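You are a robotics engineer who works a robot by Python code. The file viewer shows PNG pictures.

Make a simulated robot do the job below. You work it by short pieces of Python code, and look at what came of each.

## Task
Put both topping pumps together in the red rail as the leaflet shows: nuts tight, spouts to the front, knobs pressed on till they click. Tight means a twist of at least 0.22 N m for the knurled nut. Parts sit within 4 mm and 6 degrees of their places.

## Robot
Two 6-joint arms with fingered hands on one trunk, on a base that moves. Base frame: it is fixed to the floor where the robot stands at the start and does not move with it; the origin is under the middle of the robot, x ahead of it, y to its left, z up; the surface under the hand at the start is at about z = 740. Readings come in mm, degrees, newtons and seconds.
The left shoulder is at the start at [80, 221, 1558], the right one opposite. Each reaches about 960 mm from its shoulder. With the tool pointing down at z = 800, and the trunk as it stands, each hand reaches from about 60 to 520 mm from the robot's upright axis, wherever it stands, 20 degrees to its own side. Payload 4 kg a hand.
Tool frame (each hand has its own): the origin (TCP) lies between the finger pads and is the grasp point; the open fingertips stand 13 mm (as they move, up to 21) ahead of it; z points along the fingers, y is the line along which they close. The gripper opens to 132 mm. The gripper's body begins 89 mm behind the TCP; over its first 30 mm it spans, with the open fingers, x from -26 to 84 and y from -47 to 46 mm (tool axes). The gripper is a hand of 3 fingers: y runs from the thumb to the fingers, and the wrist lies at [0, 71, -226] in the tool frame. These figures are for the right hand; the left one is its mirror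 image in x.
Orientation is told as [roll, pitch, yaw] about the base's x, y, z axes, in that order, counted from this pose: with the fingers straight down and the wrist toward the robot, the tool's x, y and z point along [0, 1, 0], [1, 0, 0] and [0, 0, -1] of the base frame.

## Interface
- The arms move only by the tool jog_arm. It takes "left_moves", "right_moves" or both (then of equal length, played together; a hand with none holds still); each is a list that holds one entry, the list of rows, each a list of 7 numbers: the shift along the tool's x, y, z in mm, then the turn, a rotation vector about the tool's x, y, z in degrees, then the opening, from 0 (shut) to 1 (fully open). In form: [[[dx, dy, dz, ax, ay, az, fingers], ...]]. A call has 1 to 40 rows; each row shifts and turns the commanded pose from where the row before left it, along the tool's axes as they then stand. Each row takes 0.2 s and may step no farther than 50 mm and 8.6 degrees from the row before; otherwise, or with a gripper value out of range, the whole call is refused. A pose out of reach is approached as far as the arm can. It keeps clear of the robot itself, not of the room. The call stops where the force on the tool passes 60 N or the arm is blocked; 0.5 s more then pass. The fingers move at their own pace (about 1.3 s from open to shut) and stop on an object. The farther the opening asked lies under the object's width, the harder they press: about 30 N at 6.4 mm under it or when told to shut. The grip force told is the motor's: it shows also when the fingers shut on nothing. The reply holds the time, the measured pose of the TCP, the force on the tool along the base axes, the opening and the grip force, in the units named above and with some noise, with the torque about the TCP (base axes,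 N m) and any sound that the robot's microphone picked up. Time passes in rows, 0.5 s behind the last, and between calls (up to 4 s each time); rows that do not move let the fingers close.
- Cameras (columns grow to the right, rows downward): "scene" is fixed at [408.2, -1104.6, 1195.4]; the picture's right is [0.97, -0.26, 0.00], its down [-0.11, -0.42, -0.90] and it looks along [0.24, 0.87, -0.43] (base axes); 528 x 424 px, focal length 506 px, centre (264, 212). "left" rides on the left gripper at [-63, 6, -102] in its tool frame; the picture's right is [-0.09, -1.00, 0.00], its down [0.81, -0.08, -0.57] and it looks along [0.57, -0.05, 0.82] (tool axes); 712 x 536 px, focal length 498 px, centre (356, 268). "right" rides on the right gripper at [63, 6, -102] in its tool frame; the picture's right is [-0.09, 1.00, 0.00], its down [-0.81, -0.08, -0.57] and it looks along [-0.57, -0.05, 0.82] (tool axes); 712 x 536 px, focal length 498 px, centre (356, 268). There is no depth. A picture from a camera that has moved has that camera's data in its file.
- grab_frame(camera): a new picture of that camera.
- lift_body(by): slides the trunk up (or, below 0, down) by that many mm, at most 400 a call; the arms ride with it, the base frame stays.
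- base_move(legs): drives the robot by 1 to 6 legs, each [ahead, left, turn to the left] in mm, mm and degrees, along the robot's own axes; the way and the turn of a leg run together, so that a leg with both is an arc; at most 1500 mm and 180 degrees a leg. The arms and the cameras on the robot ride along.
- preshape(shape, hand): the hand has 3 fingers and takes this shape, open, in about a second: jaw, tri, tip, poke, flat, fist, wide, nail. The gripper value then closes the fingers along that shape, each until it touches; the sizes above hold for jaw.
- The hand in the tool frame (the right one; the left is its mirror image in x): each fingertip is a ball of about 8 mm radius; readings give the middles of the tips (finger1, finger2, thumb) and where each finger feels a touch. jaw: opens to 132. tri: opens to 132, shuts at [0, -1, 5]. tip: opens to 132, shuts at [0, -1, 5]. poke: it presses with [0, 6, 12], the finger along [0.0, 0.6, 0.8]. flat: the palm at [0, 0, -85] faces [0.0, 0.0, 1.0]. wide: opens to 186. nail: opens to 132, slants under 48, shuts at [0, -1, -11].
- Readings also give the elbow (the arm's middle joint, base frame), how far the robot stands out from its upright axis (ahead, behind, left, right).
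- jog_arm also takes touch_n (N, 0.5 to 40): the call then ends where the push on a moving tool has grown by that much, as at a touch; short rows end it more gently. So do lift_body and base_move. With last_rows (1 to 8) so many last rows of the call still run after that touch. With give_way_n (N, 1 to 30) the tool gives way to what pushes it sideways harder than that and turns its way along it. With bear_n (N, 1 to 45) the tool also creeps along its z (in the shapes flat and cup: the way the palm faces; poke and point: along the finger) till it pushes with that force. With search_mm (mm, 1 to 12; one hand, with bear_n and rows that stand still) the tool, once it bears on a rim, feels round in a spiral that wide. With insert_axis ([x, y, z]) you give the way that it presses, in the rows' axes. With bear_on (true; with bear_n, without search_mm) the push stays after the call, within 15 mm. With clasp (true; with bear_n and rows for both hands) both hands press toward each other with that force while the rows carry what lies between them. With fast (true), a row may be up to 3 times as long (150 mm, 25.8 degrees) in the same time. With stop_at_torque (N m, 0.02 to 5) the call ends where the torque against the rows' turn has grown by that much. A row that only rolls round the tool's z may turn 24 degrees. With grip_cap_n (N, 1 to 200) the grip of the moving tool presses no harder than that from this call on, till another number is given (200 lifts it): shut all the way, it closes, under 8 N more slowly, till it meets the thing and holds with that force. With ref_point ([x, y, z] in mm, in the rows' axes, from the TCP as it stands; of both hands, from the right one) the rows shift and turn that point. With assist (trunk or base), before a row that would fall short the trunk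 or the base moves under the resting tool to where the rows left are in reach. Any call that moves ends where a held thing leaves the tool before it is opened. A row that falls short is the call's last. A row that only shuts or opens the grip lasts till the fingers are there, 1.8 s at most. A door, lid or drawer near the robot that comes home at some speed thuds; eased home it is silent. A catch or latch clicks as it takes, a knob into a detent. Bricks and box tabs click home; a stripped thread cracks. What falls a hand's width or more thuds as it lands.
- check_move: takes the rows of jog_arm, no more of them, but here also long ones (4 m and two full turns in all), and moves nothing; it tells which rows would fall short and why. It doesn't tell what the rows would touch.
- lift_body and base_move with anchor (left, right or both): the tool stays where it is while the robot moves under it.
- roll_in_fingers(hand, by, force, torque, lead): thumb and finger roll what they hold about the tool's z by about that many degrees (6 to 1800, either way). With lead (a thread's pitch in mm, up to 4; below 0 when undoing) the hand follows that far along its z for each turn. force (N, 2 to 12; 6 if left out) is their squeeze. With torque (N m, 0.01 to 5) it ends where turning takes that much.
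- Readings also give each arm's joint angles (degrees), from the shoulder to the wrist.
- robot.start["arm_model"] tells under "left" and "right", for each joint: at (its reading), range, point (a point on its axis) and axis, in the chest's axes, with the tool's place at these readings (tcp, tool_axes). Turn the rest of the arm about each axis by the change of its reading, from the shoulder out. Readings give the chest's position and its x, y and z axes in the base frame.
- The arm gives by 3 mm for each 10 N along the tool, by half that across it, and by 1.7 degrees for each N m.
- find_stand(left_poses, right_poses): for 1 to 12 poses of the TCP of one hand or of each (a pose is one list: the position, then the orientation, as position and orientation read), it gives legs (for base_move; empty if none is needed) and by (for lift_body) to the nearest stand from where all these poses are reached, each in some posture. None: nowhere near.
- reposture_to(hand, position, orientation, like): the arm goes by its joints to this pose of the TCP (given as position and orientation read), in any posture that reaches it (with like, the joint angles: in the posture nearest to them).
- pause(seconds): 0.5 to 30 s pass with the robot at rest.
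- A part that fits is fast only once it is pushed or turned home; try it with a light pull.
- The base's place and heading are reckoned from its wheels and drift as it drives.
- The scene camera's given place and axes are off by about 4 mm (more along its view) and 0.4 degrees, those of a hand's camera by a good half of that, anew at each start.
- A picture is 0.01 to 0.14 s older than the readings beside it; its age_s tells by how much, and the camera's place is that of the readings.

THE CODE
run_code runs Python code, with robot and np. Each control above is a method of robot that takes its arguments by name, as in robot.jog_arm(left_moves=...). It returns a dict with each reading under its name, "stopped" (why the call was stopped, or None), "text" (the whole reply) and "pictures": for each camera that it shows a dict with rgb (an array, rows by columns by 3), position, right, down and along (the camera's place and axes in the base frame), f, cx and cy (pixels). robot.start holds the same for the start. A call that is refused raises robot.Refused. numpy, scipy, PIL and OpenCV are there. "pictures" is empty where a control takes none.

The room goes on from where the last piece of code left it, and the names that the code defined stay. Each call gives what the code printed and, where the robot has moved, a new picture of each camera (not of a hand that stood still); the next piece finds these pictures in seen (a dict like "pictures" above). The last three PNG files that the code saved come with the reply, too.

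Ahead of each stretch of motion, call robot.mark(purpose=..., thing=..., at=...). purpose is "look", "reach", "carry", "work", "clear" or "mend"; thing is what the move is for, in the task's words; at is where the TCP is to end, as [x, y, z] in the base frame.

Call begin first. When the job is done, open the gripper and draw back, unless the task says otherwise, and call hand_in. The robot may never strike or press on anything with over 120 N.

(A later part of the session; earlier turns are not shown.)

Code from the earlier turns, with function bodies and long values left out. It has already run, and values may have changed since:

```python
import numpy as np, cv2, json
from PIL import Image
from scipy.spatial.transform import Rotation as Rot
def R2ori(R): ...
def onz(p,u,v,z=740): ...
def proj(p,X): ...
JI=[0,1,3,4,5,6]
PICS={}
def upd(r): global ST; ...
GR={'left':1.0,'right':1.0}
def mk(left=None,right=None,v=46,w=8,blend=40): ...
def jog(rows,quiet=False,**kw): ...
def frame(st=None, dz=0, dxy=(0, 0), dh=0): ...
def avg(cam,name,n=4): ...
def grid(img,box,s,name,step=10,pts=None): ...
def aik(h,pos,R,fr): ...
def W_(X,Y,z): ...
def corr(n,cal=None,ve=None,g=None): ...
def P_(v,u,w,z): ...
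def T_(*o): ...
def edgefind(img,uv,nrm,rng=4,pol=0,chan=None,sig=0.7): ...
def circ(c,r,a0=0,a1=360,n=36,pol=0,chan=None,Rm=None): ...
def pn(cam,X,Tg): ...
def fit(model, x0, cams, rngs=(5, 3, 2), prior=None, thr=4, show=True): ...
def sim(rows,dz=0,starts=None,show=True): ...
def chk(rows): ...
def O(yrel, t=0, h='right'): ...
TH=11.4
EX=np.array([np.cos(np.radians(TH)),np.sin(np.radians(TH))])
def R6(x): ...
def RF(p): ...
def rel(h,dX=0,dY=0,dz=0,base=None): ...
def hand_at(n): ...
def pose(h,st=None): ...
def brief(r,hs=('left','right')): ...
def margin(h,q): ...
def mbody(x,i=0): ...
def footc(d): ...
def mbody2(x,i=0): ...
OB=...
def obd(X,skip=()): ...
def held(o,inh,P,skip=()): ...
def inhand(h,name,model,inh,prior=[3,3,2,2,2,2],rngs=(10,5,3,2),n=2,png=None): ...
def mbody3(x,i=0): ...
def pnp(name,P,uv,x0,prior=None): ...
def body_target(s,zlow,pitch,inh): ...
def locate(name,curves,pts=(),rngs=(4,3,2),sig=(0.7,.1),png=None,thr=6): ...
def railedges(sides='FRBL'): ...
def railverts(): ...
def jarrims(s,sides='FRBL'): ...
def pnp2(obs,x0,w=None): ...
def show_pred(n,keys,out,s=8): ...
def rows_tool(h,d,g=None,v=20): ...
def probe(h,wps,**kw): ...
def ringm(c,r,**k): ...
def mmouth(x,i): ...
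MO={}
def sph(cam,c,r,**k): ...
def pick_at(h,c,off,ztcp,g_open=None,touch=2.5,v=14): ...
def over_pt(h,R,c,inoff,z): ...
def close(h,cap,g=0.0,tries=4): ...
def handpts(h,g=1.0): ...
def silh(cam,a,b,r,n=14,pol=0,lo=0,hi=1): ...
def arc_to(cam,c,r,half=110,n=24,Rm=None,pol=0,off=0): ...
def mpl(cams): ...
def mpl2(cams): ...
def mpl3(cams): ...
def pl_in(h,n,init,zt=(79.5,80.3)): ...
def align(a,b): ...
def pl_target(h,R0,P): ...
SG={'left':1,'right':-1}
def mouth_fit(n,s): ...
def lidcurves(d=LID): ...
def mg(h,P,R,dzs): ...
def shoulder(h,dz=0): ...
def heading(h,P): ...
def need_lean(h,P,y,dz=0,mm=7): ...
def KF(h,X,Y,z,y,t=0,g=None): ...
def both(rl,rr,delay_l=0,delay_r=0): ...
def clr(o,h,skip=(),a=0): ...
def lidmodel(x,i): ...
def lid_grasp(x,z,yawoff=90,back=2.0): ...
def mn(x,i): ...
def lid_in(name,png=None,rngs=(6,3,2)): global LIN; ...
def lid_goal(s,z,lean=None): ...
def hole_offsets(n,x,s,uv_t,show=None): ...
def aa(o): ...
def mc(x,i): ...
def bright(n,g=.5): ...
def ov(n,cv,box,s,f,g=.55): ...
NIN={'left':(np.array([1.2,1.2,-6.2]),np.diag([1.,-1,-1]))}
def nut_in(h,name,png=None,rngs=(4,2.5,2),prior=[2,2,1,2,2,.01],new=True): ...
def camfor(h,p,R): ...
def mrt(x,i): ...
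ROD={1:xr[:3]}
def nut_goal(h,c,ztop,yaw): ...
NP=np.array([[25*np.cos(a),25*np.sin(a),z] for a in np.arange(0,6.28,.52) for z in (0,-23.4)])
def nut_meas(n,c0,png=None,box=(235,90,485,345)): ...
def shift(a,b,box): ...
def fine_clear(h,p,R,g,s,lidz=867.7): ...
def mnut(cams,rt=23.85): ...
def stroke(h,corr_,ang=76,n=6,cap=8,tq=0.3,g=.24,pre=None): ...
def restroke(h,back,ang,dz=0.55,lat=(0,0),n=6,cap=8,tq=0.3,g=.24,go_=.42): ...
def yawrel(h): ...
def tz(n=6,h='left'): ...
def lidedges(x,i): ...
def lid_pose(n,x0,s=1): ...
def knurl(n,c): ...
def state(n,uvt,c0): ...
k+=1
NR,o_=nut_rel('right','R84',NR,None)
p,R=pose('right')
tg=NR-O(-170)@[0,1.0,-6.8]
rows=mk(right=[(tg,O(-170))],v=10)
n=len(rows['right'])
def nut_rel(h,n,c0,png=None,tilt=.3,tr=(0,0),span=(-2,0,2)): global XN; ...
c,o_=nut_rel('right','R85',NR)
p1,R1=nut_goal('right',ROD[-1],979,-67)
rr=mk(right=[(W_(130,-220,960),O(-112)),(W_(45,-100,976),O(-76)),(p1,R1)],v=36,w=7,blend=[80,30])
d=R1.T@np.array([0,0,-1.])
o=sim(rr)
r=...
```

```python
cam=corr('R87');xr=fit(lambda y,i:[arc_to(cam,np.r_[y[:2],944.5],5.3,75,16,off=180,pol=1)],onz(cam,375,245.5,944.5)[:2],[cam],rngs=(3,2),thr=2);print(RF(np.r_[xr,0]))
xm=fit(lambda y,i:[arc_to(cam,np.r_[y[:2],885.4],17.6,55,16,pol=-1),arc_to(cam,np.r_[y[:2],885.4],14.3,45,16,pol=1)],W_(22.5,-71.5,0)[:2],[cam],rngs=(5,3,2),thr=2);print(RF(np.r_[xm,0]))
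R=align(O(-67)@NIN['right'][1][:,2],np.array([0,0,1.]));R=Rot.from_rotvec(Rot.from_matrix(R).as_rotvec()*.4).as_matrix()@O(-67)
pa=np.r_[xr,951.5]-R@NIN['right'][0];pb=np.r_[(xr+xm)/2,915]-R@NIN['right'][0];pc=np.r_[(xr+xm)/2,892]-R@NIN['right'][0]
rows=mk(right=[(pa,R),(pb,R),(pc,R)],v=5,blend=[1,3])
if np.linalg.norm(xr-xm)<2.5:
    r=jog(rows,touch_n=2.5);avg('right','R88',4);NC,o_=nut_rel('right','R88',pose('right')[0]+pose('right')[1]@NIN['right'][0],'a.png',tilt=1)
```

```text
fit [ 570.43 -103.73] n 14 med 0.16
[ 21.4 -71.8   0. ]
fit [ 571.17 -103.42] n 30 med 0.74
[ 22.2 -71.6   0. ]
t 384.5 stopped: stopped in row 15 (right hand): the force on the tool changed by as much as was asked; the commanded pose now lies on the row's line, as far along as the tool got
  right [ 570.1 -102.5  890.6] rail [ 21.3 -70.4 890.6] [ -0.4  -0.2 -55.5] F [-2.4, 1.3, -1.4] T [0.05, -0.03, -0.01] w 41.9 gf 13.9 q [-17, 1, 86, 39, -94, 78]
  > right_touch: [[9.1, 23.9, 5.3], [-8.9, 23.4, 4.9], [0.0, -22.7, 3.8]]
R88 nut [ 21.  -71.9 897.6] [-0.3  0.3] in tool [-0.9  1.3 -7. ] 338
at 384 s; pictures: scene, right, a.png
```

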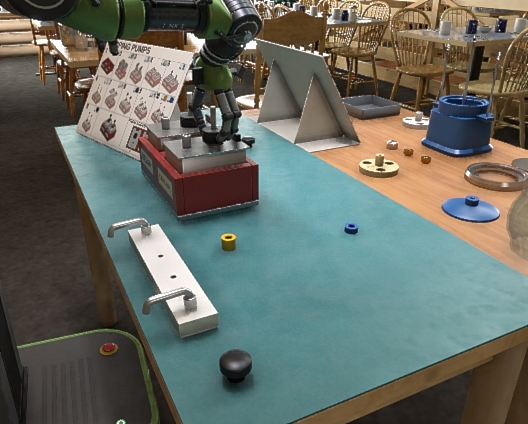

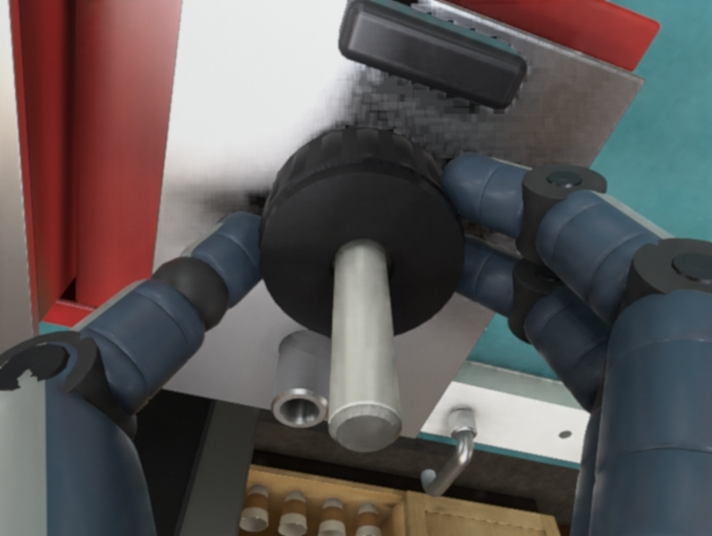

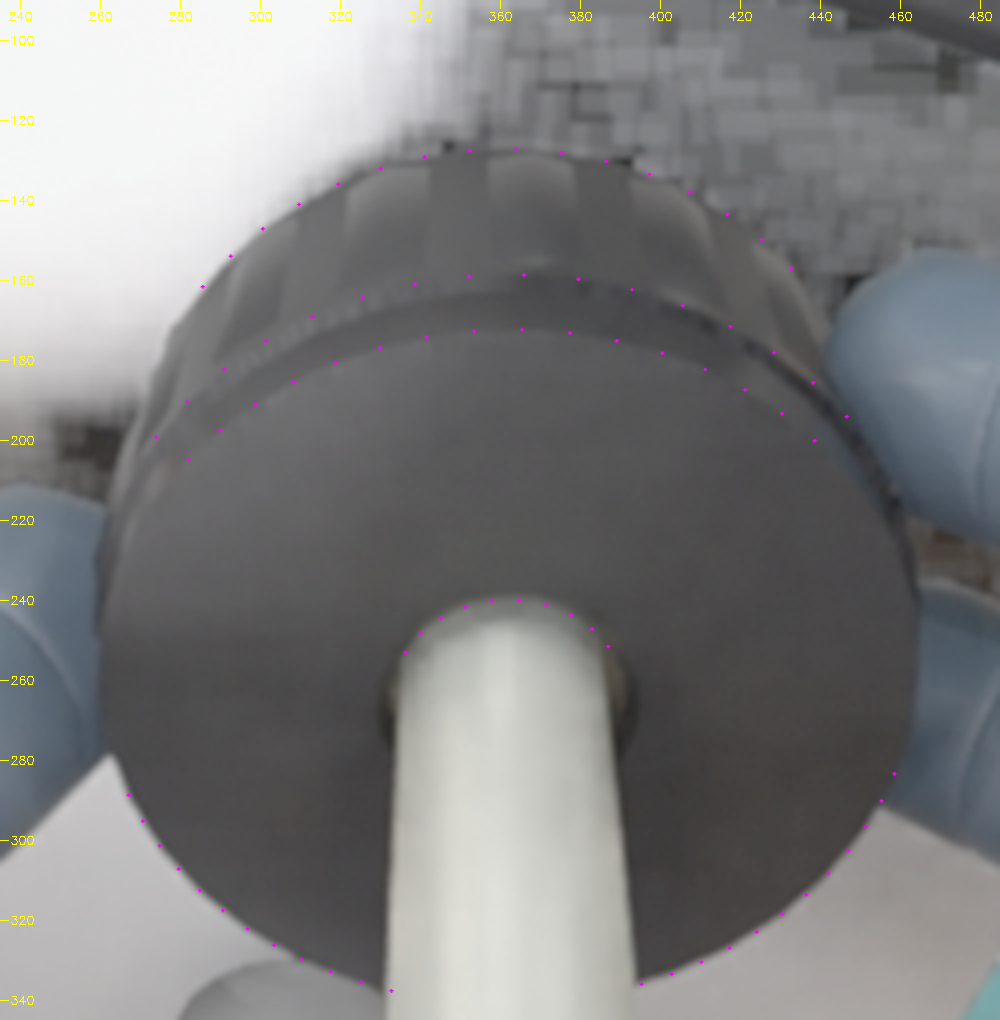

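```python
robot.mark(purpose='work',thing='knurled nut',at=[float(v) for v in rel('right',dz=-6.5)])
g=GR['right'];r=jog({'right':[[0,0,0.08,0,0,8.4,g]]*8},grip_cap_n=8,stop_at_torque=0.22,ref_point=[-0.9,1.3,0])
def restroke(h,back,ang,dz=0.4,lat=None,n=6,cap=8,tq=0.22,g=.24,go_=.42):
    rows=[[0,0,0,0,0,0,go_]]
    if lat is not None: rows.append([float(lat[0]),float(lat[1]),0,0,0,0,go_])
    wb=np.array([.8,1,1,.7]);wb=wb/wb.sum()*back
    rows+=[[0,0,0,0,0,-float(a),go_] for a in wb]
    rows.append([0,0,float(dz),0,0,0,g+.06]);rows.append([0,0,0,0,0,0,g]);w=np.ones(n);w[0]=.7;w[-1]=.6;w=w/w.sum()*ang
    rows+=[[0,0,0,0,0,float(a),g] for a in w]
    return jog({h:rows},grip_cap_n=cap,stop_at_torque=tq,quiet=True)
kr=89
def meas_r():
    global kr,NC,o_
    avg('right',f'R{kr}',3);p,R=pose('right');NC,o_=nut_rel('right',f'R{kr}',p+R@o_,span=(-1.3,1.3));kr+=1
    print('   t',r['t'],r['stopped'],'yaw',round(yawrel('right'),1),'F',r['right_force'],'T',r['right_torque'],[l for l in r['text'].split('\n') if 'sound' in l or 'right_touch' in l])
meas_r()
for i in range(4):
    if r['stopped'] or np.linalg.norm(r['right_force'])>8: break
    y0=yawrel('right');lat=(o_[:2]-[-0.5,0.6]) if i==0 else None
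    r=restroke('right',-65.5-y0,69,dz=.5,lat=lat);meas_r()
```

```text
t 386.7 stopped: None
  right [ 572.3 -103.8  890.7] rail [ 23.1 -72.2 890.7] [   0.2   -0.2 -122.7] F [-2.0, 1.3, -1.8] T [0.0, 0.03, 0.03] w 42.4 gf 7.4 q [-22, -10, 96, 23, -52, 142]
  > right_touch: [[7.6, 23.7, 4.4], [-9.2, 24.0, 4.7], [-0.5, -23.7, 4.4]]
R89 nut [ 21.9 -73.7 898.9] [ 0.5 -1.7] in tool [ 0.2  2.  -8.2] 349
   t 386.7 None yaw -134.1 F [-2.0, 1.3, -1.8] T [0.0, 0.03, 0.03] ['right_touch: [[7.6, 23.7, 4.4], [-9.2, 24.0, 4.7], [-0.5, -23.7, 4.4]]']
R90 nut [ 21.8 -72.6 896.3] [0.2 0.2] in tool [-1.1  0.4 -6.6] 383
   t 392.1 None yaw -134.3 F [-1.4, 1.0, -0.4] T [-0.03, 0.04, 0.06] ['right_touch: [[8.5, 21.4, 5.5], [-10.0, 23.5, 5.1], [-0.8, -24.3, 4.3]]']
R91 nut [ 22.1 -72.7 895.9] [ 0.3 -0.1] in tool [-0.5  0.7 -7.2] 388
   t 397.1 None yaw -134.6 F [-2.6, 0.1, 0.6] T [-0.04, 0.06, 0.07] ['right_touch: [[9.6, 23.1, 5.7], [-10.1, 22.6, 5.1], [0.5, -24.0, 4.5]]']
R92 nut [ 22.4 -72.3 896.1] [0.  0.2] in tool [-0.7  0.5 -7.5] 386
   t 402.0 None yaw -134.6 F [-1.0, 0.7, -0.4] T [-0.01, 0.01, 0.06] ['right_touch: [[9.1, 23.0, 4.6], [-8.6, 23.0, 5.2], [1.4, -24.2, 4.1]]']
R93 nut [ 21.5 -72.8 896.3] [0.6 0.1] in tool [-0.6  0.7 -7.6] 378
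   t 407.7 None yaw -134.4 F [-1.6, 2.5, 0.4] T [0.01, 0.04, 0.03] ['right_touch: [[8.6, 22.4, 4.6], [-7.5, 23.8, 5.6], [-0.3, -23.9, 3.4]]']
at 408 s; pictures: scene, right
```

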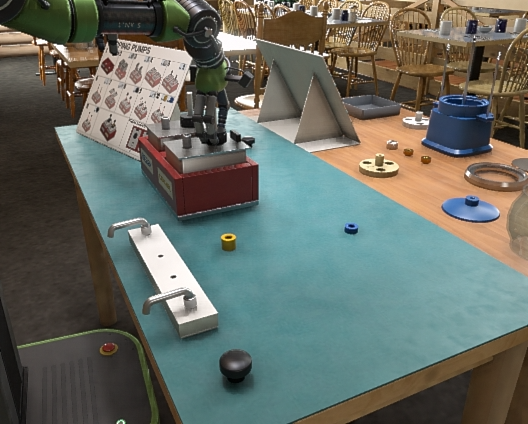

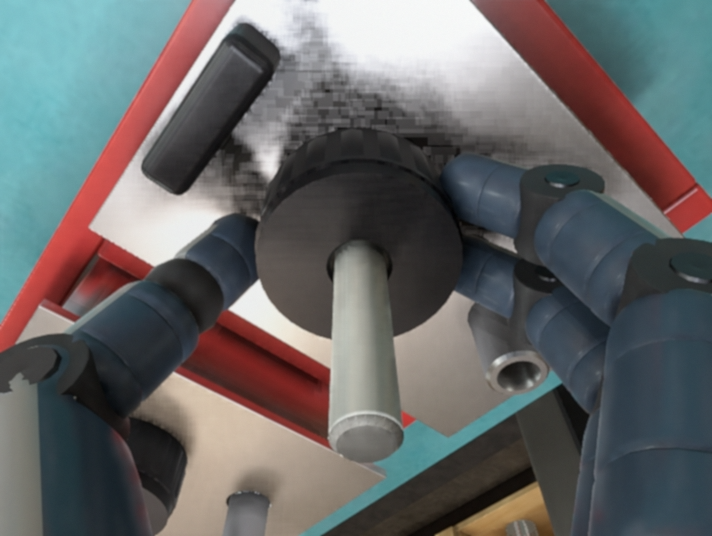

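```python
def nut_gap(n,h='right',o0=(-0.7,.6,-7.2)):
    cam=corr(n);t,R=hand_at(n);import io,contextlib
    with contextlib.redirect_stdout(io.StringIO()): c,o=nut_rel(h,n,t+R@o0,span=(-1.3,1.3))
    s=SG[h];best_=None
    for yw in (0,-2,-4):
        x=fit(lidedges,np.r_[c[:2]-20.2*EX,867.7,0,0,TH+yw],[cam],prior=[3,3,3,.1,.1,4],rngs=(8,4,2),show=False);sc=0
        for X,Tg,pol,ch in lidedges(x,0):
            uv,nn=pn(cam,X,Tg);sc+=np.sqrt(edgefind(cam['rgb'],uv,nn,1,pol,ch)[1]).sum()
        if best_ is None or sc>best_[0]: best_=(sc,x)
    x=best_[1];print(n,'nut top over lid',round(c[2]-x[2],2),'lid',RF(x[:3]),'yaw',round(x[5]-TH,1),'nut',RF(c));return c,x
for n in ('R88','R90','R91','R92','R93'): nut_gap(n)
for n in ('L42','L44','L46','L48','L50','L52','L55'): nut_gap(n,'left',(.8,.3,-7))
```

```text
R88 nut top over lid 29.82 lid [  0.4 -72.8 867.7] yaw -0.2 nut [ 21.  -72.  897.6]
R90 nut top over lid 28.19 lid [  1.5 -73.  868.1] yaw -0.3 nut [ 21.8 -72.7 896.3]
R91 nut top over lid 27.47 lid [  1.6 -73.2 868.6] yaw -0.5 nut [ 21.6 -72.9 896.1]
R92 nut top over lid 27.41 lid [  2.  -72.7 868.7] yaw -0.5 nut [ 22.5 -72.3 896.1]
R93 nut top over lid 27.07 lid [  1.1 -73.  869.2] yaw -0.5 nut [ 21.5 -72.8 896.2]
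L42 nut top over lid 27.76 lid [  1.5  73.  867.4] yaw -2.4 nut [ 20.5  72.4 895.1]
L44 nut top over lid 27.02 lid [  2.2  72.8 867.4] yaw -2.2 nut [ 21.4  72.3 894.4]
L46 nut top over lid 26.31 lid [  1.2  72.8 867.1] yaw -1.8 nut [ 20.3  72.7 893.4]
L48 nut top over lid 25.5 lid [  2.5  72.4 867.4] yaw -1.4 nut [ 21.6  72.2 892.9]
L50 nut top over lid 24.71 lid [  2.7  72.5 867.8] yaw -1.8 nut [ 21.7  72.  892.5]
L52 nut top over lid 24.12 lid [  1.1  73.5 866.9] yaw -4.0 nut [ 20.   72.4 891. ]
L55 nut top over lid 24.2 lid [  1.6  73.5 867.6] yaw -0.2 nut [ 20.7  73.8 891.7]
at 408 s; pictures: none, as the robot has not moved
```

```python
for i in range(10):
    y0=yawrel('right');r=restroke('right',-65.5-y0,69,dz=.33,n=6 if i<4 else 8)
    avg('right',f'R{kr}',3);NC,xl_=nut_gap(f'R{kr}');kr+=1
    print('   t',r['t'],r['stopped'],'yaw',round(yawrel('right'),1),'F',r['right_force'],'T',r['right_torque'],[l for l in r['text'].split('\n') if 'sound' in l or 'right_touch' in l])
    if r['stopped'] or np.linalg.norm(r['right_force'])>8 or r['right_torque'][2]>.13: break
```

```text
R94 nut top over lid 26.47 lid [  1.6 -72.6 869.1] yaw -0.5 nut [ 22.  -72.4 895.6]
   t 412.5 None yaw -134.6 F [-2.2, 1.9, 0.3] T [-0.02, 0.02, 0.02] ['right_touch: [[8.6, 21.5, 5.5], [-10.3, 23.4, 4.0], [-1.5, -25.1, 3.2]]']
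R95 nut top over lid 26.4 lid [  2.7 -73.9 869.8] yaw -0.4 nut [ 23.2 -73.8 896.2]
   t 417.4 None yaw -134.5 F [-2.5, 0.4, 0.9] T [-0.01, 0.07, 0.06] ['right_touch: [[10.3, 22.8, 5.5], [-10.1, 22.0, 5.4], [0.6, -24.5, 3.5]]']
R96 nut top over lid 26.52 lid [  2.2 -73.6 868.6] yaw -0.4 nut [ 22.6 -73.5 895.2]
   t 422.2 None yaw -134.3 F [-0.2, 0.4, -1.0] T [-0.03, 0.04, 0.03] ['right_touch: [[7.4, 24.2, 5.1], [-8.7, 23.7, 4.5], [0.2, -23.9, 4.2]]']
R97 nut top over lid 25.61 lid [  2.2 -74.5 869.2] yaw -0.3 nut [ 22.6 -74.4 894.8]
   t 427.5 None yaw -134.7 F [-1.5, 2.4, -0.1] T [-0.02, 0.04, 0.02] ['right_touch: [[9.1, 23.1, 5.3], [-8.1, 23.5, 5.2], [-0.5, -23.4, 4.4]]']
R98 nut top over lid 25.99 lid [  1.9 -73.1 868.3] yaw -0.2 nut [ 22.1 -72.9 894.3]
   t 432.9 None yaw -134.6 F [-0.8, 1.3, 0.3] T [-0.02, 0.05, 0.01] ['right_touch: [[10.2, 22.6, 4.5], [-10.2, 22.5, 5.8], [-0.7, -23.9, 3.5]]']
R99 nut top over lid 25.1 lid [  2.8 -74.  868.2] yaw -0.2 nut [ 23.2 -73.9 893.3]
   t 438.3 None yaw -134.4 F [-2.4, 2.4, 0.6] T [-0.01, 0.02, 0.03] ['right_touch: [[10.6, 23.2, 4.5], [-8.3, 21.8, 4.6], [0.5, -25.7, 3.6]]']
R100 nut top over lid 25.64 lid [  2.5 -73.7 866.5] yaw -0.2 nut [ 22.9 -73.4 892.1]
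   t 443.7 None yaw -134.4 F [-0.7, 0.6, -0.1] T [-0.02, 0.05, 0.05] ['right_touch: [[8.6, 22.7, 5.4], [-8.3, 24.0, 4.8], [0.2, -24.2, 2.5]]']
R101 nut top over lid 24.6 lid [  2.3 -74.4 867.3] yaw -0.2 nut [ 22.6 -74.2 891.8]
   t 449.2 None yaw -134.6 F [-1.3, 1.9, -0.2] T [0.02, 0.04, 0.03] ['right_touch: [[8.9, 22.5, 4.6], [-9.4, 24.2, 4.5], [-1.0, -23.4, 3.8]]']
R102 nut top over lid 24.21 lid [  1.8 -74.  867.5] yaw -0.3 nut [ 22.1 -73.8 891.8]
   t 454.6 None yaw -134.6 F [-1.4, 2.1, 0.3] T [-0.02, 0.05, 0.02] ['right_touch: [[10.4, 23.4, 5.0], [-9.6, 23.0, 5.0], [1.3, -23.7, 3.5]]']
R103 nut top over lid 24.27 lid [  1.6 -73.5 867.5] yaw -0.2 nut [ 21.9 -73.2 891.8]
   t 460.0 None yaw -134.5 F [-1.0, 0.8, 0.5] T [0.0, 0.04, 0.02] ['right_touch: [[8.1, 23.8, 5.5], [-9.7, 23.8, 4.8], [1.1, -24.0, 4.6]]']
at 460 s; pictures: scene
```

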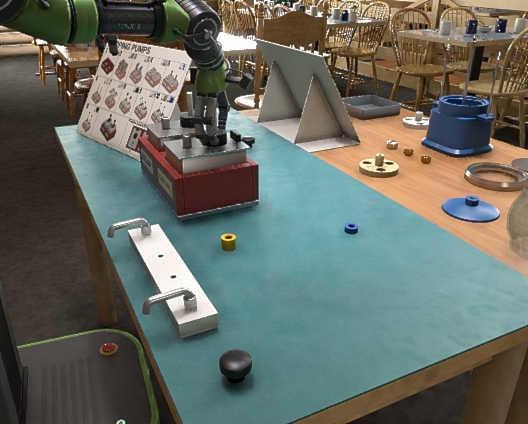

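```python
for i in range(3):
    y0=yawrel('right');r=restroke('right',-65.5-y0,69,dz=.25,n=9,tq=0.2)
    avg('right',f'R{kr}',3);NC,xl_=nut_gap(f'R{kr}');kr+=1
    print('   t',r['t'],r['stopped'],'yaw',round(yawrel('right'),1),'F',r['right_force'],'T',r['right_torque'],[l for l in r['text'].split('\n') if 'sound' in l or 'right_touch' in l])
    if r['stopped'] or np.linalg.norm(r['right_force'])>8 or r['right_torque'][2]>.13: break
```

```text
R104 nut top over lid 23.78 lid [  1.9 -73.  866.9] yaw -0.8 nut [ 22.1 -72.9 890.7]
   t 465.6 None yaw -134.2 F [-1.5, 2.9, 0.3] T [-0.02, 0.06, 0.17] ['right_touch: [[8.9, 22.6, 4.6], [-7.7, 23.0, 5.2], [0.1, -24.3, 2.5]]']
at 466 s; pictures: scene
```

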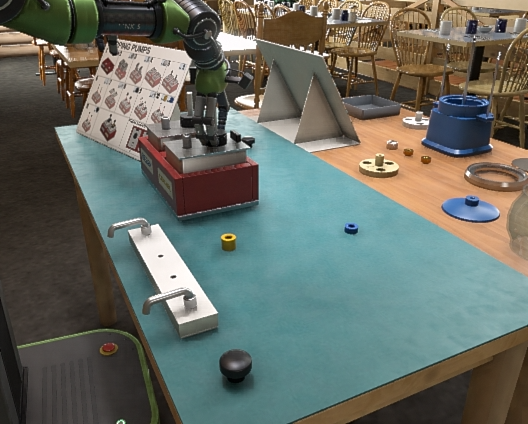

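```python
g=.24;rows=[[0,0,0,0,0,0,.42],[0,0,0,0,0,-19,.42],[0,0,0,0,0,-17,.42],[0,0,0,0,0,0,g]]+[[0,0,0,0,0,2.5,g]]*14
r=jog({'right':rows},grip_cap_n=14,stop_at_torque=0.3)
print(yawrel('right'),[l for l in r['text'].split('\n') if 'sound' in l])
avg('right',f'R{kr}',3);NC,xl_=nut_gap(f'R{kr}');kr+=1
```

```text
t 473.7 stopped: stopped in row 18 (right hand): the torque grew by the amount asked; the commanded pose is now the measured one
  right [ 572.7 -106.   886.4] rail [ 23.2 -74.4 886.4] [   0.2   -0.3 -120.5] F [-2.6, 0.5, -0.2] T [-0.06, 0.02, 0.35] w 41.8 gf 13.7 q [-21, -10, 95, 25, -52, 138]
  > right_touch: [[9.5, 20.9, 4.6], [-9.7, 24.0, 4.9], [0.1, -23.7, 4.1]]
-131.87388635967386 []
R105 nut top over lid 23.84 lid [  0.5 -71.2 868.3] yaw -4.7 nut [ 20.8 -72.5 892.1]
at 476 s; pictures: scene
```

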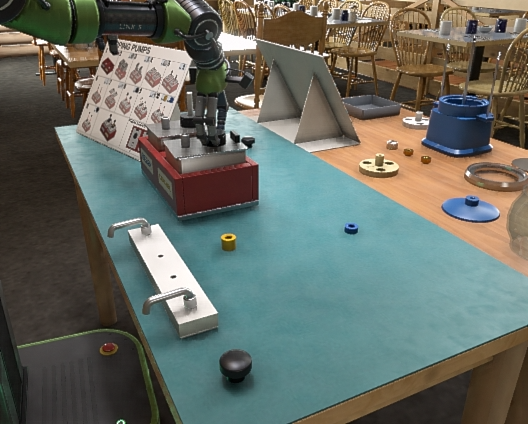

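```python
r=jog({'right':[[0,0,0,0,0,-1.5,g]]*5},stop_at_torque=0.53)
avg('right',f'R{kr}',4);NC,xl_=nut_gap(f'R{kr}');kr+=1
for n in (f'R{kr-2}',f'R{kr-1}'):
    cam=corr(n);t,R=hand_at(n);c,xx=nut_gap(n);a,pr=knurl(n,c);pr=pr-np.polyval(np.polyfit(a,pr,2),a)
    ph=np.angle((pr*np.hanning(len(a))*np.exp(1j*np.radians(a)*18)).sum());print('   knurl',round(np.degrees(ph)/18,2),'hand',round(R2ori(R)[2]-TH,1))
```

```text
t 477.9 stopped: None
  right [ 573.1 -105.2  885.3] rail [ 23.6 -73.7 885.3] [   0.    -0.3 -113.6] F [0.1, -1.3, 0.5] T [0.02, 0.02, -0.08] w 41.9 gf 13.9 q [-20, -9, 94, 30, -56, 129]
  > right_touch: [[9.0, 21.2, 4.9], [-9.3, 24.2, 4.8], [0.3, -23.5, 3.8]]
R106 nut top over lid 23.26 lid [  1.1 -72.6 867.7] yaw -0.6 nut [ 21.3 -72.3 891. ]
R105 nut top over lid 23.84 lid [  0.5 -71.2 868.3] yaw -4.7 nut [ 20.8 -72.5 892.1]
   knurl 9.97 hand -131.9
R106 nut top over lid 23.26 lid [  1.1 -72.6 867.7] yaw -0.6 nut [ 21.3 -72.3 891. ]
   knurl -5.85 hand -125.0
at 478 s; pictures: scene, right
```

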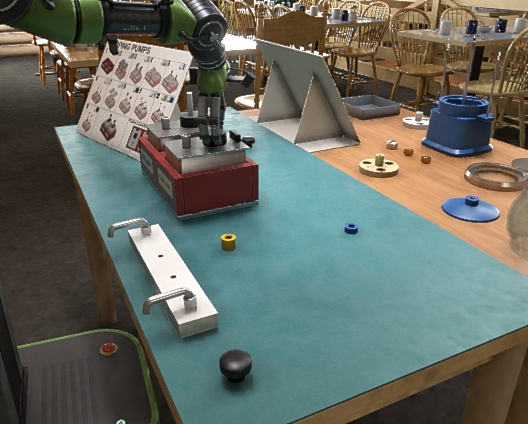

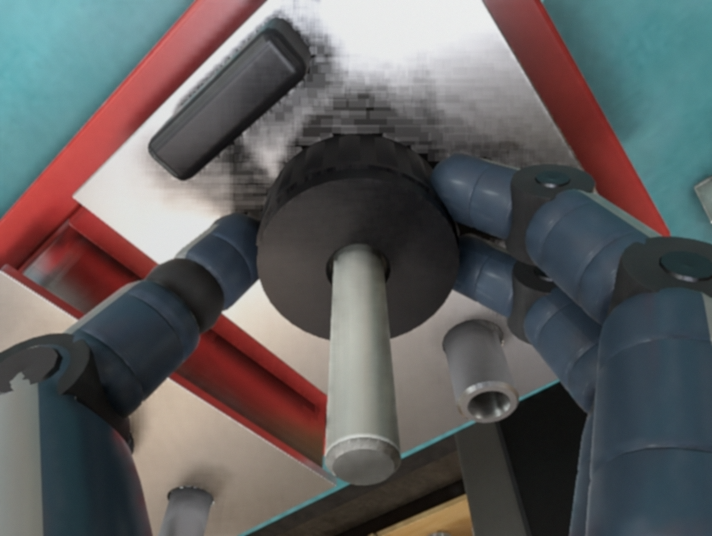

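```python
SP={1:W_(-166.3,-211.6,781),-1:W_(-167,-449.5,779)}
cand=[]
for n in PICS:
    if n[0] not in 'RL': continue
    try: c=corr(n)
    except Exception: continue
    for s in SP:
        d=(SP[s]-c['position'])@c['along']
        if d>0:
            uv=proj(c,[SP[s],SP[s]-np.r_[66*EX,0]])
            if (uv>15).all() and (uv[:,0]<697).all() and (uv[:,1]<520).all(): cand.append((round(d),n,s,uv.round().tolist()))
cand.sort();print(cand[:12])
for y in (60,70,80,90):
    q=aik('left',np.r_[SP[1][:2],778],O(y),frame());print('L',y,None if q is None else q[JI].round(),probe('left',[(W_(-150,-100,950),O(y)),(np.r_[SP[1][:2],840],O(y)),(np.r_[SP[1][:2],778],O(y))]))
for y in (-70,-80,-90,-100):
    q=aik('right',np.r_[SP[-1][:2],778],O(y),frame());print('R',y,None if q is None else q[JI].round(),probe('right',[(rel('right',dz=85),None),(W_(-60,-330,930),O(y)),(np.r_[SP[-1][:2],840],O(y)),(np.r_[SP[-1][:2],778],O(y))]))
```

```text
[(133, 'R34', -1, [[679.0, 150.0], [648.0, 331.0]]), (144, 'R31', 1, [[70.0, 190.0], [131.0, 354.0]]), (157, 'R29', 1, [[90.0, 182.0], [142.0, 336.0]]), (165, 'R44', -1, [[662.0, 360.0], [695.0, 462.0]]), (174, 'R38', 1, [[587.0, 406.0], [680.0, 478.0]]), (174, 'R39', 1, [[591.0, 403.0], [684.0, 476.0]]), (198, 'R43', -1, [[615.0, 294.0], [650.0, 391.0]]), (215, 'R37', 1, [[532.0, 313.0], [615.0, 383.0]]), (310, 'R36', 1, [[645.0, 353.0], [634.0, 419.0]]), (311, 'R35', 1, [[645.0, 352.0], [634.0, 418.0]]), (341, 'R88', 1, [[466.0, 431.0], [429.0, 483.0]]), (387, 'R87', 1, [[454.0, 370.0], [422.0, 423.0]])]
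L 60 [-63.  14.  48.  45. -44.  99.] left hand would fall short: row 7, 8, 9, 10 (row 7: the arm would meet the other arm; short by 27.0 mm and 1.0 degrees; another posture of the arm reaches the last pose; with assist the robot looks for a place from which the rows 
L 70 [-64.  12.  51.  42. -38. 111.] left hand would fall short: row 7, 8, 9, 10 (row 7: the arm would meet the other arm; short by 26.0 mm and 0.0 degrees; another posture of the arm reaches the last pose; with assist the robot looks for a place from which the rows 
L 80 [-65.  11.  52.  35. -32. 125.] left hand would fall short: row 7, 8, 9 (row 7: the arm would meet the other arm; short by 23.0 mm and 0.0 degrees; another posture of the arm reaches the last pose; with assist the robot looks for a place from which the rows are 
L 90 [-67.  10.  54.  24. -27. 144.] left hand would fall short: row 7, 8, 9 (row 7: the arm would meet the other arm; short by 22.0 mm and 0.0 degrees; another posture of the arm reaches the last pose; with assist the robot looks for a place from which the rows are 
R -70 [  54.    4.   61.    8. -104.   10.] right hand would fall short: row 9, 10 (row 9: joint 5 at its end (1 is at the shoulder); short by 20.0 mm and 4.0 degrees; another posture of the arm reaches the last pose; with assist the robot looks for a place from which the r
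R -80 [  56.    3.   62.   13. -103.   17.] right hand would fall short: row 9 (row 9: joint 5 at its end (1 is at the shoulder); short by 30.0 mm and 3.0 degrees; another posture of the arm reaches the last pose; with assist the robot looks for a place from which the rows 
R -90 [  58.    2.   63.   18. -101.   25.] every row is in reach
R -100 [ 59.   1.  64.  23. -99.  32.] every row is in reach
at 478 s; pictures: scene
```

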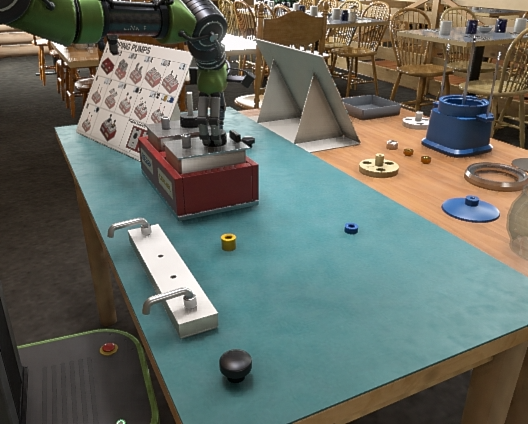

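```python
ims=[grid(PICS[n]['rgb'],b,3,None,20) for n,b in (('R31',(10,130,210,430)),('R37',(480,230,680,530)),('R43',(512,200,712,500)))];Image.fromarray(np.concatenate(ims,1)).save('a.png')
OB['rodR']=(10,34,-85,-61,946)
g0=GR['right'];GR['right']=.42
rr=mk(right=[(rel('right',dz=40),None),(rel('right',dz=84),O(-123)),(W_(-70,-300,945),O(-112)),(W_(-160,-445,850),O(-95)),(np.r_[SP[-1][:2],828],O(-92),.33)],v=42,blend=[15,14,80,20]);GR['right']=g0
rr={'right':[[0,0,0,0,0,0,.42]]+rr['right']}
rl=mk(left=[(W_(-160,-60,980),O(82)),(W_(-165,-205,860),O(80)),(np.r_[SP[1][:2],830],O(80),.33)],v=40,blend=[80,20])
rows=both(rl,rr,delay_l=7);o=sim(rows);print(aa(o));print([obd(x[3]) for x in o['right']]);print([obd(x[3]) for x in o['left']]);chk(rows)
```

```text
left margin [7, 7, 7, 7, 7, 7, 7, 8, 11, 14, 18, 23, 28, 33, 32, 32, 32, 33, 35, 33] jump 10 leaflet 198 end q [-65.   6.  69.  27. -41. 135.]
right margin [43, 41, 38, 36, 35, 33, 30, 24, 18, 13, 8, 5, 3, 2, 3, 4, 4, 4, 4, 4] jump 10 leaflet 223 end q [  58.   -2.   77.   20. -110.   29.]
arm-arm 87
[154, 155, 155, 167, 185, 206, 232, 247, 245, 217, 185, 157, 135, 120, 111, 107, 94, 87, 93, 97]
[('bodyR', -9), ('bodyR', -7), ('rodR', 10), ('rodR', 10), ('rodR', 7), ('rodR', 36), ('rodR', 64), ('rodR', 98), ('jarR', 126), ('jarR', 147), ('spoutR', 128), ('spoutR', 93), ('spoutR', 64), ('spoutR', 45), ('spoutR', 31), ('spoutR', 21), ('spoutR', 21), ('spoutR', 21), ('spoutR', 21), ('spoutR', 21)]
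[('bodyL', 157), ('bodyL', 157), ('bodyL', 157), ('bodyL', 157), ('bodyL', 157), ('bodyL', 157), ('bodyL', 157), ('bodyL', 153), ('bodyL', 141), ('bodyL', 131), ('bodyL', 124), ('bodyL', 121), ('bodyR', 111), ('jarR', 99), ('jarR', 84), ('jarR', 71), ('jarR', 64), ('spoutL', 51), ('spoutL', 33), ('spoutL', 22)]
20 rows: every row is in reach
left fingertips at the last pose, as now bent (base frame): [[425.0, -241.0, 824.0], [401.0, -242.0, 824.0], [415.0, -314.0, 825.0]]
right fingertips at the last pose, as now bent (base frame): [[478.0, -535.0, 823.0], [455.0, -542.0, 822.0], [457.0, -482.0, 824.0]]
at 478 s; pictures: scene, a.png
```

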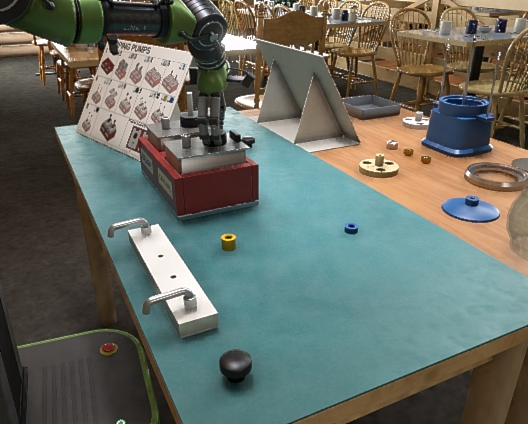

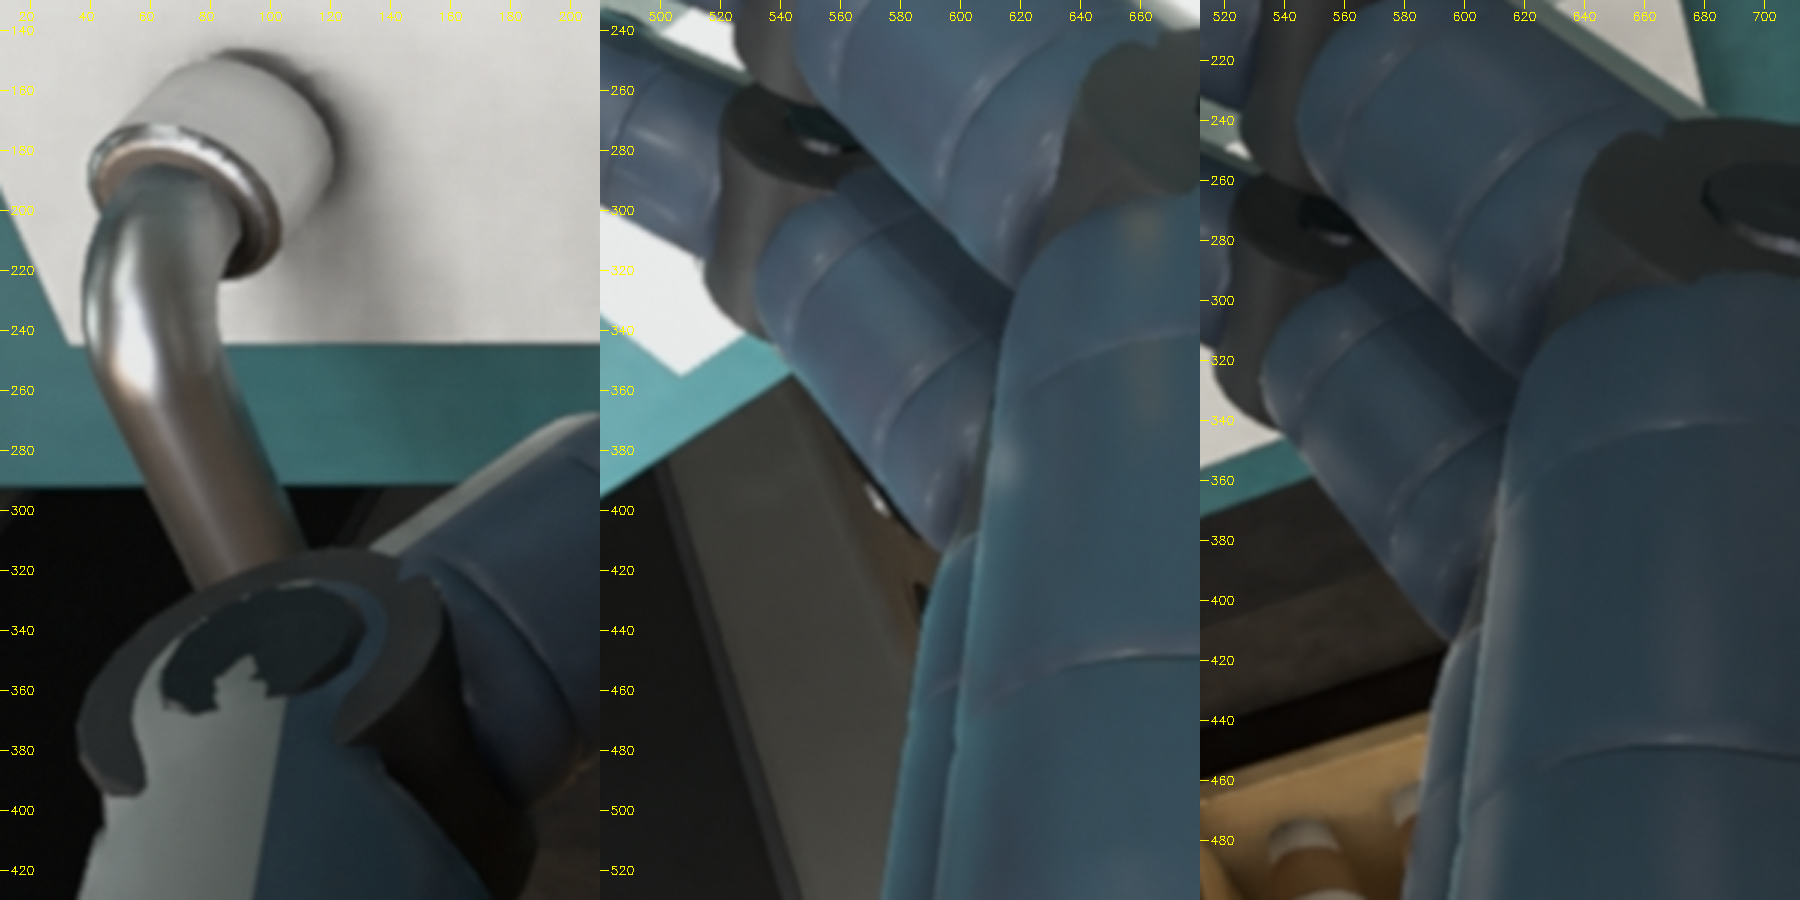

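```python
g0=GR['right'];GR['right']=.42
rr=mk(right=[(rel('right',dz=40),None),(rel('right',dz=84),O(-124)),(W_(-70,-300,935),O(-117)),(W_(-155,-440,845),O(-101)),(np.r_[SP[-1][:2],824],O(-97),.3)],v=42,blend=[15,14,80,15]);GR['right']=g0
rr={'right':[[0,0,0,0,0,0,.42]]+rr['right']}
rl=mk(left=[(W_(-160,-60,980),O(84)),(W_(-165,-205,855),O(82)),(np.r_[SP[1][:2],826],O(82),.3)],v=40,blend=[80,15])
def fixg(x,h):
    # keep opening changes per row either nil or at least 3 mm
    g=GR[h]
    for r_ in x:
        if abs(r_[6]-g)>=0.024: g=r_[6]
        r_[6]=g
    return x
rows=both(rl,rr,delay_l=7);rows={h:fixg(x,h) for h,x in rows.items()};o=sim(rows);print(aa(o));print([obd(x[3]) for x in o['right']][-8:])
robot.mark(purpose='reach',thing='spouts',at=[float(v) for v in np.r_[SP[-1][:2],778]])
if chk(rows):
    r=jog(rows);avg('right',f'R{kr}',4);avg('left',f'L{k}',4);print(kr,k);kr+=1;k+=1
    a=grid(PICS[f'R{kr-1}']['rgb'],(260,90,460,400),3.3,None,20);b=grid(PICS[f'L{k-1}']['rgb'],(260,90,460,400),3.3,None,20);Image.fromarray(np.concatenate([a,b],1)).save('a.png')
```

```text
left margin [7, 7, 7, 7, 7, 7, 7, 8, 11, 14, 18, 23, 28, 30, 29, 29, 30, 31, 33, 32] jump 11 leaflet 198 end q [-66.   6.  68.  26. -40. 138.]
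right margin [43, 41, 38, 36, 35, 34, 33, 28, 22, 17, 12, 9, 6, 5, 6, 6, 6, 6, 6, 6] jump 10 leaflet 223 end q [  59.   -2.   76.   22. -108.   33.]
arm-arm 88
[154, 155, 155, 167, 185, 207, 233, 249, 243, 217, 185, 157, 133, 119, 111, 106, 94, 88, 94, 98]
[('spoutR', 55), ('spoutR', 35), ('spoutR', 22), ('spoutR', 16), ('spoutR', 16), ('spoutR', 16), ('spoutR', 16), ('spoutR', 16)]
20 rows: every row is in reach
left fingertips at the last pose, as now bent (base frame): [[424.0, -241.0, 820.0], [400.0, -242.0, 820.0], [416.0, -313.0, 821.0]]
right fingertips at the last pose, as now bent (base frame): [[476.0, -536.0, 818.0], [452.0, -541.0, 818.0], [460.0, -481.0, 819.0]]
t 484.0 stopped: None
  left [ 413.7 -279.   826. ] rail [-167.  -212.6  826. ] [-0.3 -0.  93.2] F [0.0, 0.2, 0.0] T [0.02, 0.02, 0.02] w 38.3 gf 0.1 q [-66, 5, 68, 26, -39, 138]
  right [ 461.7 -510.9  823.4] rail [-165.7 -449.4  823.4] [  0.1   0.2 -85.6] F [-0.2, 0.0, -0.4] T [0.0, 0.03, 0.03] w 39.2 gf 0.0 q [59, -2, 77, 22, -108, 33]
107 57
at 484 s; pictures: scene, right, left, a.png
```

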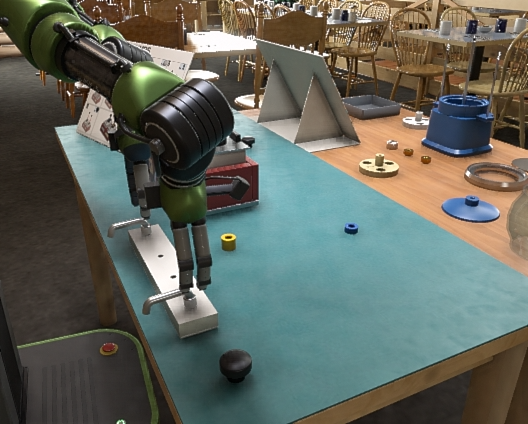

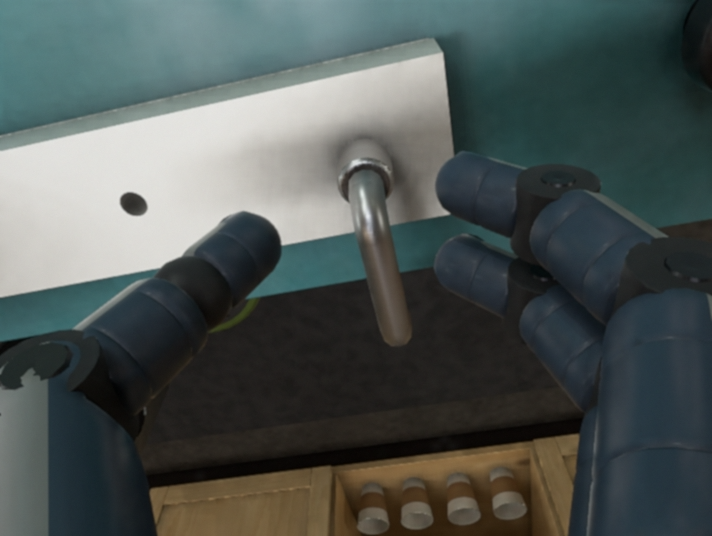

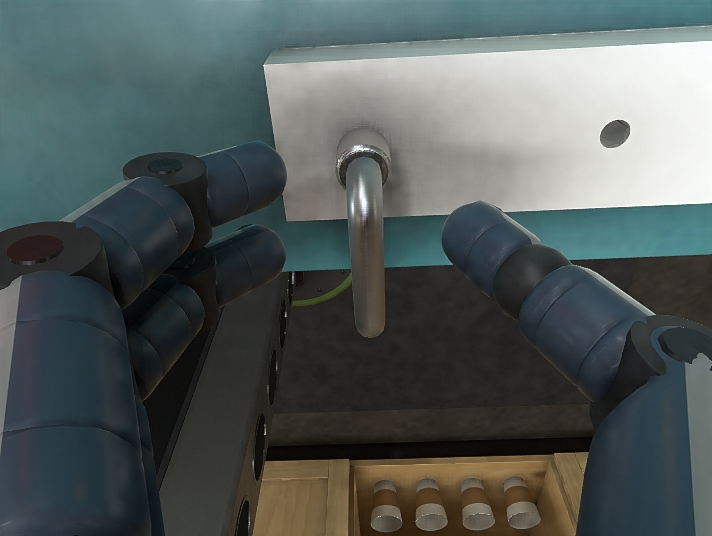

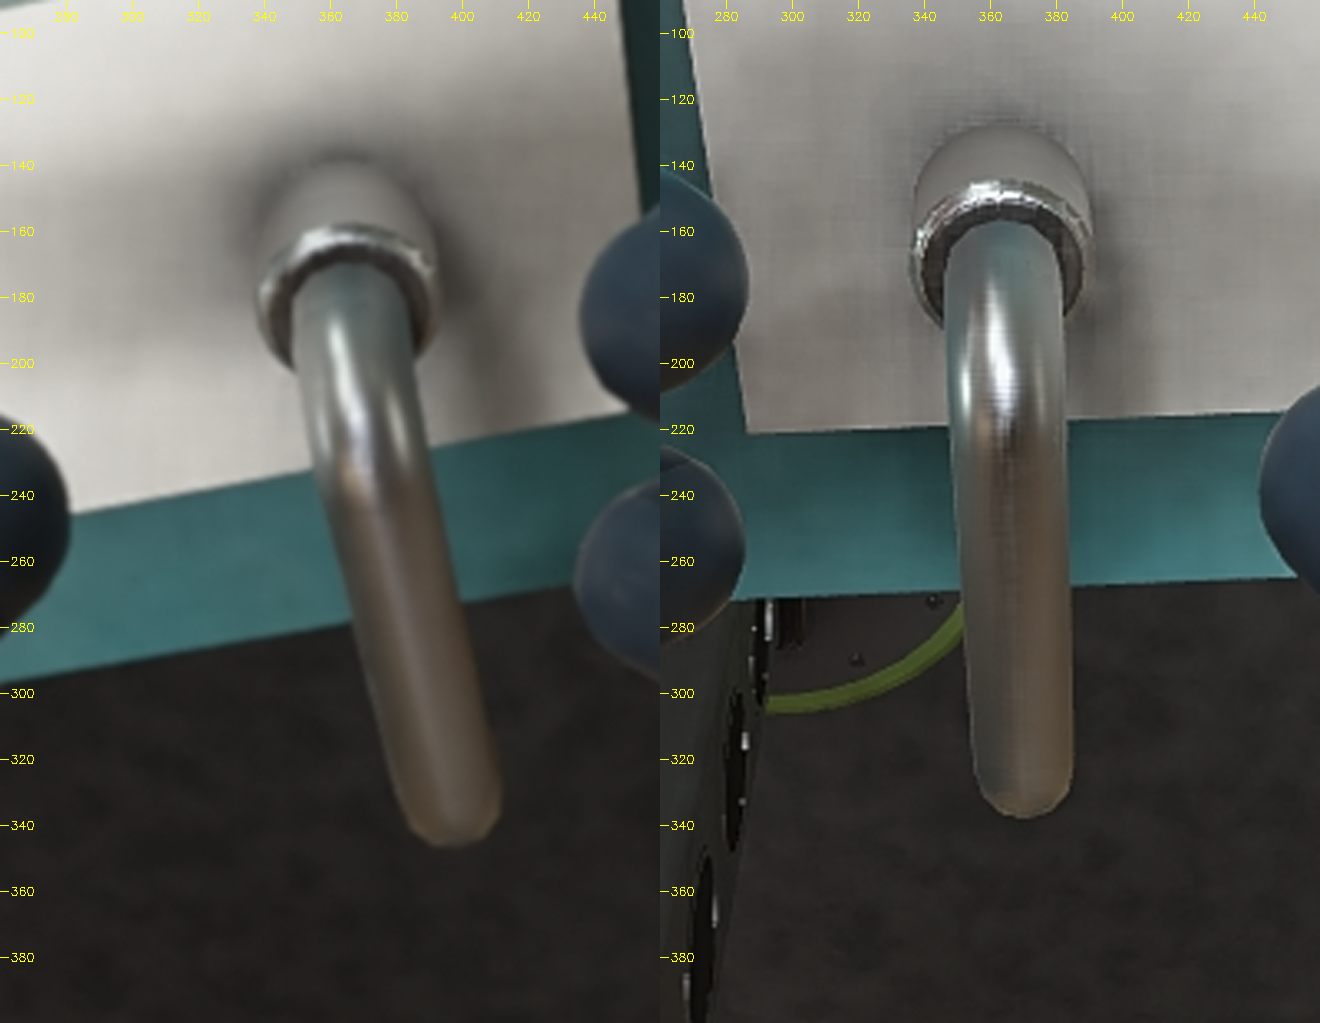

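```python
SPD=dict(rc=8.8,hc=13,rp=5.3,z1=29,z2=25)
def mspout(cams,d=None):
    def m(x,i,d=d):
        d=d or SPD;c=cams[i];Rm=R6(x);p=np.array(x[:3]);ax=Rm[:,2];f=Rm[:,0]
        a=p+f*20+ax*d['z1'];b=p+f*52+ax*d['z2']
        return [arc_to(c,p,d['rc'],70,16,Rm),arc_to(c,p+ax*d['hc'],d['rc'],105,24,Rm)]+silh(c,a,b,d['rp'],n=14)
    return m
print(RF(P_('L57',363.5,149,765.8)),RF(P_('L57',363.5,169,780)),RF(P_('R107',365.5,159,765.8)),RF(P_('R107',365.5,181,780)))
print('pipe pts',RF(T_(('L57',(367,260)),('R31',(72,280)))[0]),[RF(P_('L57',369.5,325,z)) for z in (785,790,795)])
cams=[corr('L57'),corr('R31'),corr('R29')]
def mm(x,i):
    d=dict(rc=x[4],hc=x[5],rp=x[6],z1=x[7],z2=x[8]);o=np.r_[x[9+2*(i-1):11+2*(i-1)],0] if i else 0
    return mspout(cams,d)(np.r_[np.r_[x[:2],765.8]+o,0,0,x[2]],i)
x0=np.r_[P_('L57',363.5,149,765.8)[:2],TH+180,0,8.8,13,5.3,29,25,0,0,0,0]
x=fit(mm,x0,cams,rngs=(8,5,3,2),prior=[3,3,5,1,2,3,2,5,5,1,1,1,1],thr=2.5);print(RF(np.r_[x[:2],0]),x[2]-TH)
a=ov('L57',mm(x,0),(300,110,440,350),4,None,.8);b=ov('R31',mm(x,1),(20,110,160,350),4,None,.8);c_=ov('R29',mm(x,2),(30,110,170,350),4,None,.8);Image.fromarray(np.concatenate([a,b,c_],1)).save('a.png')
```

```text
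[-167.5 -212.7  765.8] [-168.7 -212.5  780. ] [-167.4 -452.3  765.8] [-168.9 -451.8  780. ]
pipe pts [-189.4 -212.2  797.5] [array([-230.7, -211.9,  785. ]), array([-226.3, -212. ,  790. ]), array([-221.9, -212.1,  795. ])]
fit [ 411.85 -279.2   191.32   -0.      8.95   14.57    5.65   26.76   24.47   -1.09    1.73   -0.31    3.36] n 182 med 0.34
[-168.8 -212.4    0. ] 179.9166526579092
at 484 s; pictures: a.png
```

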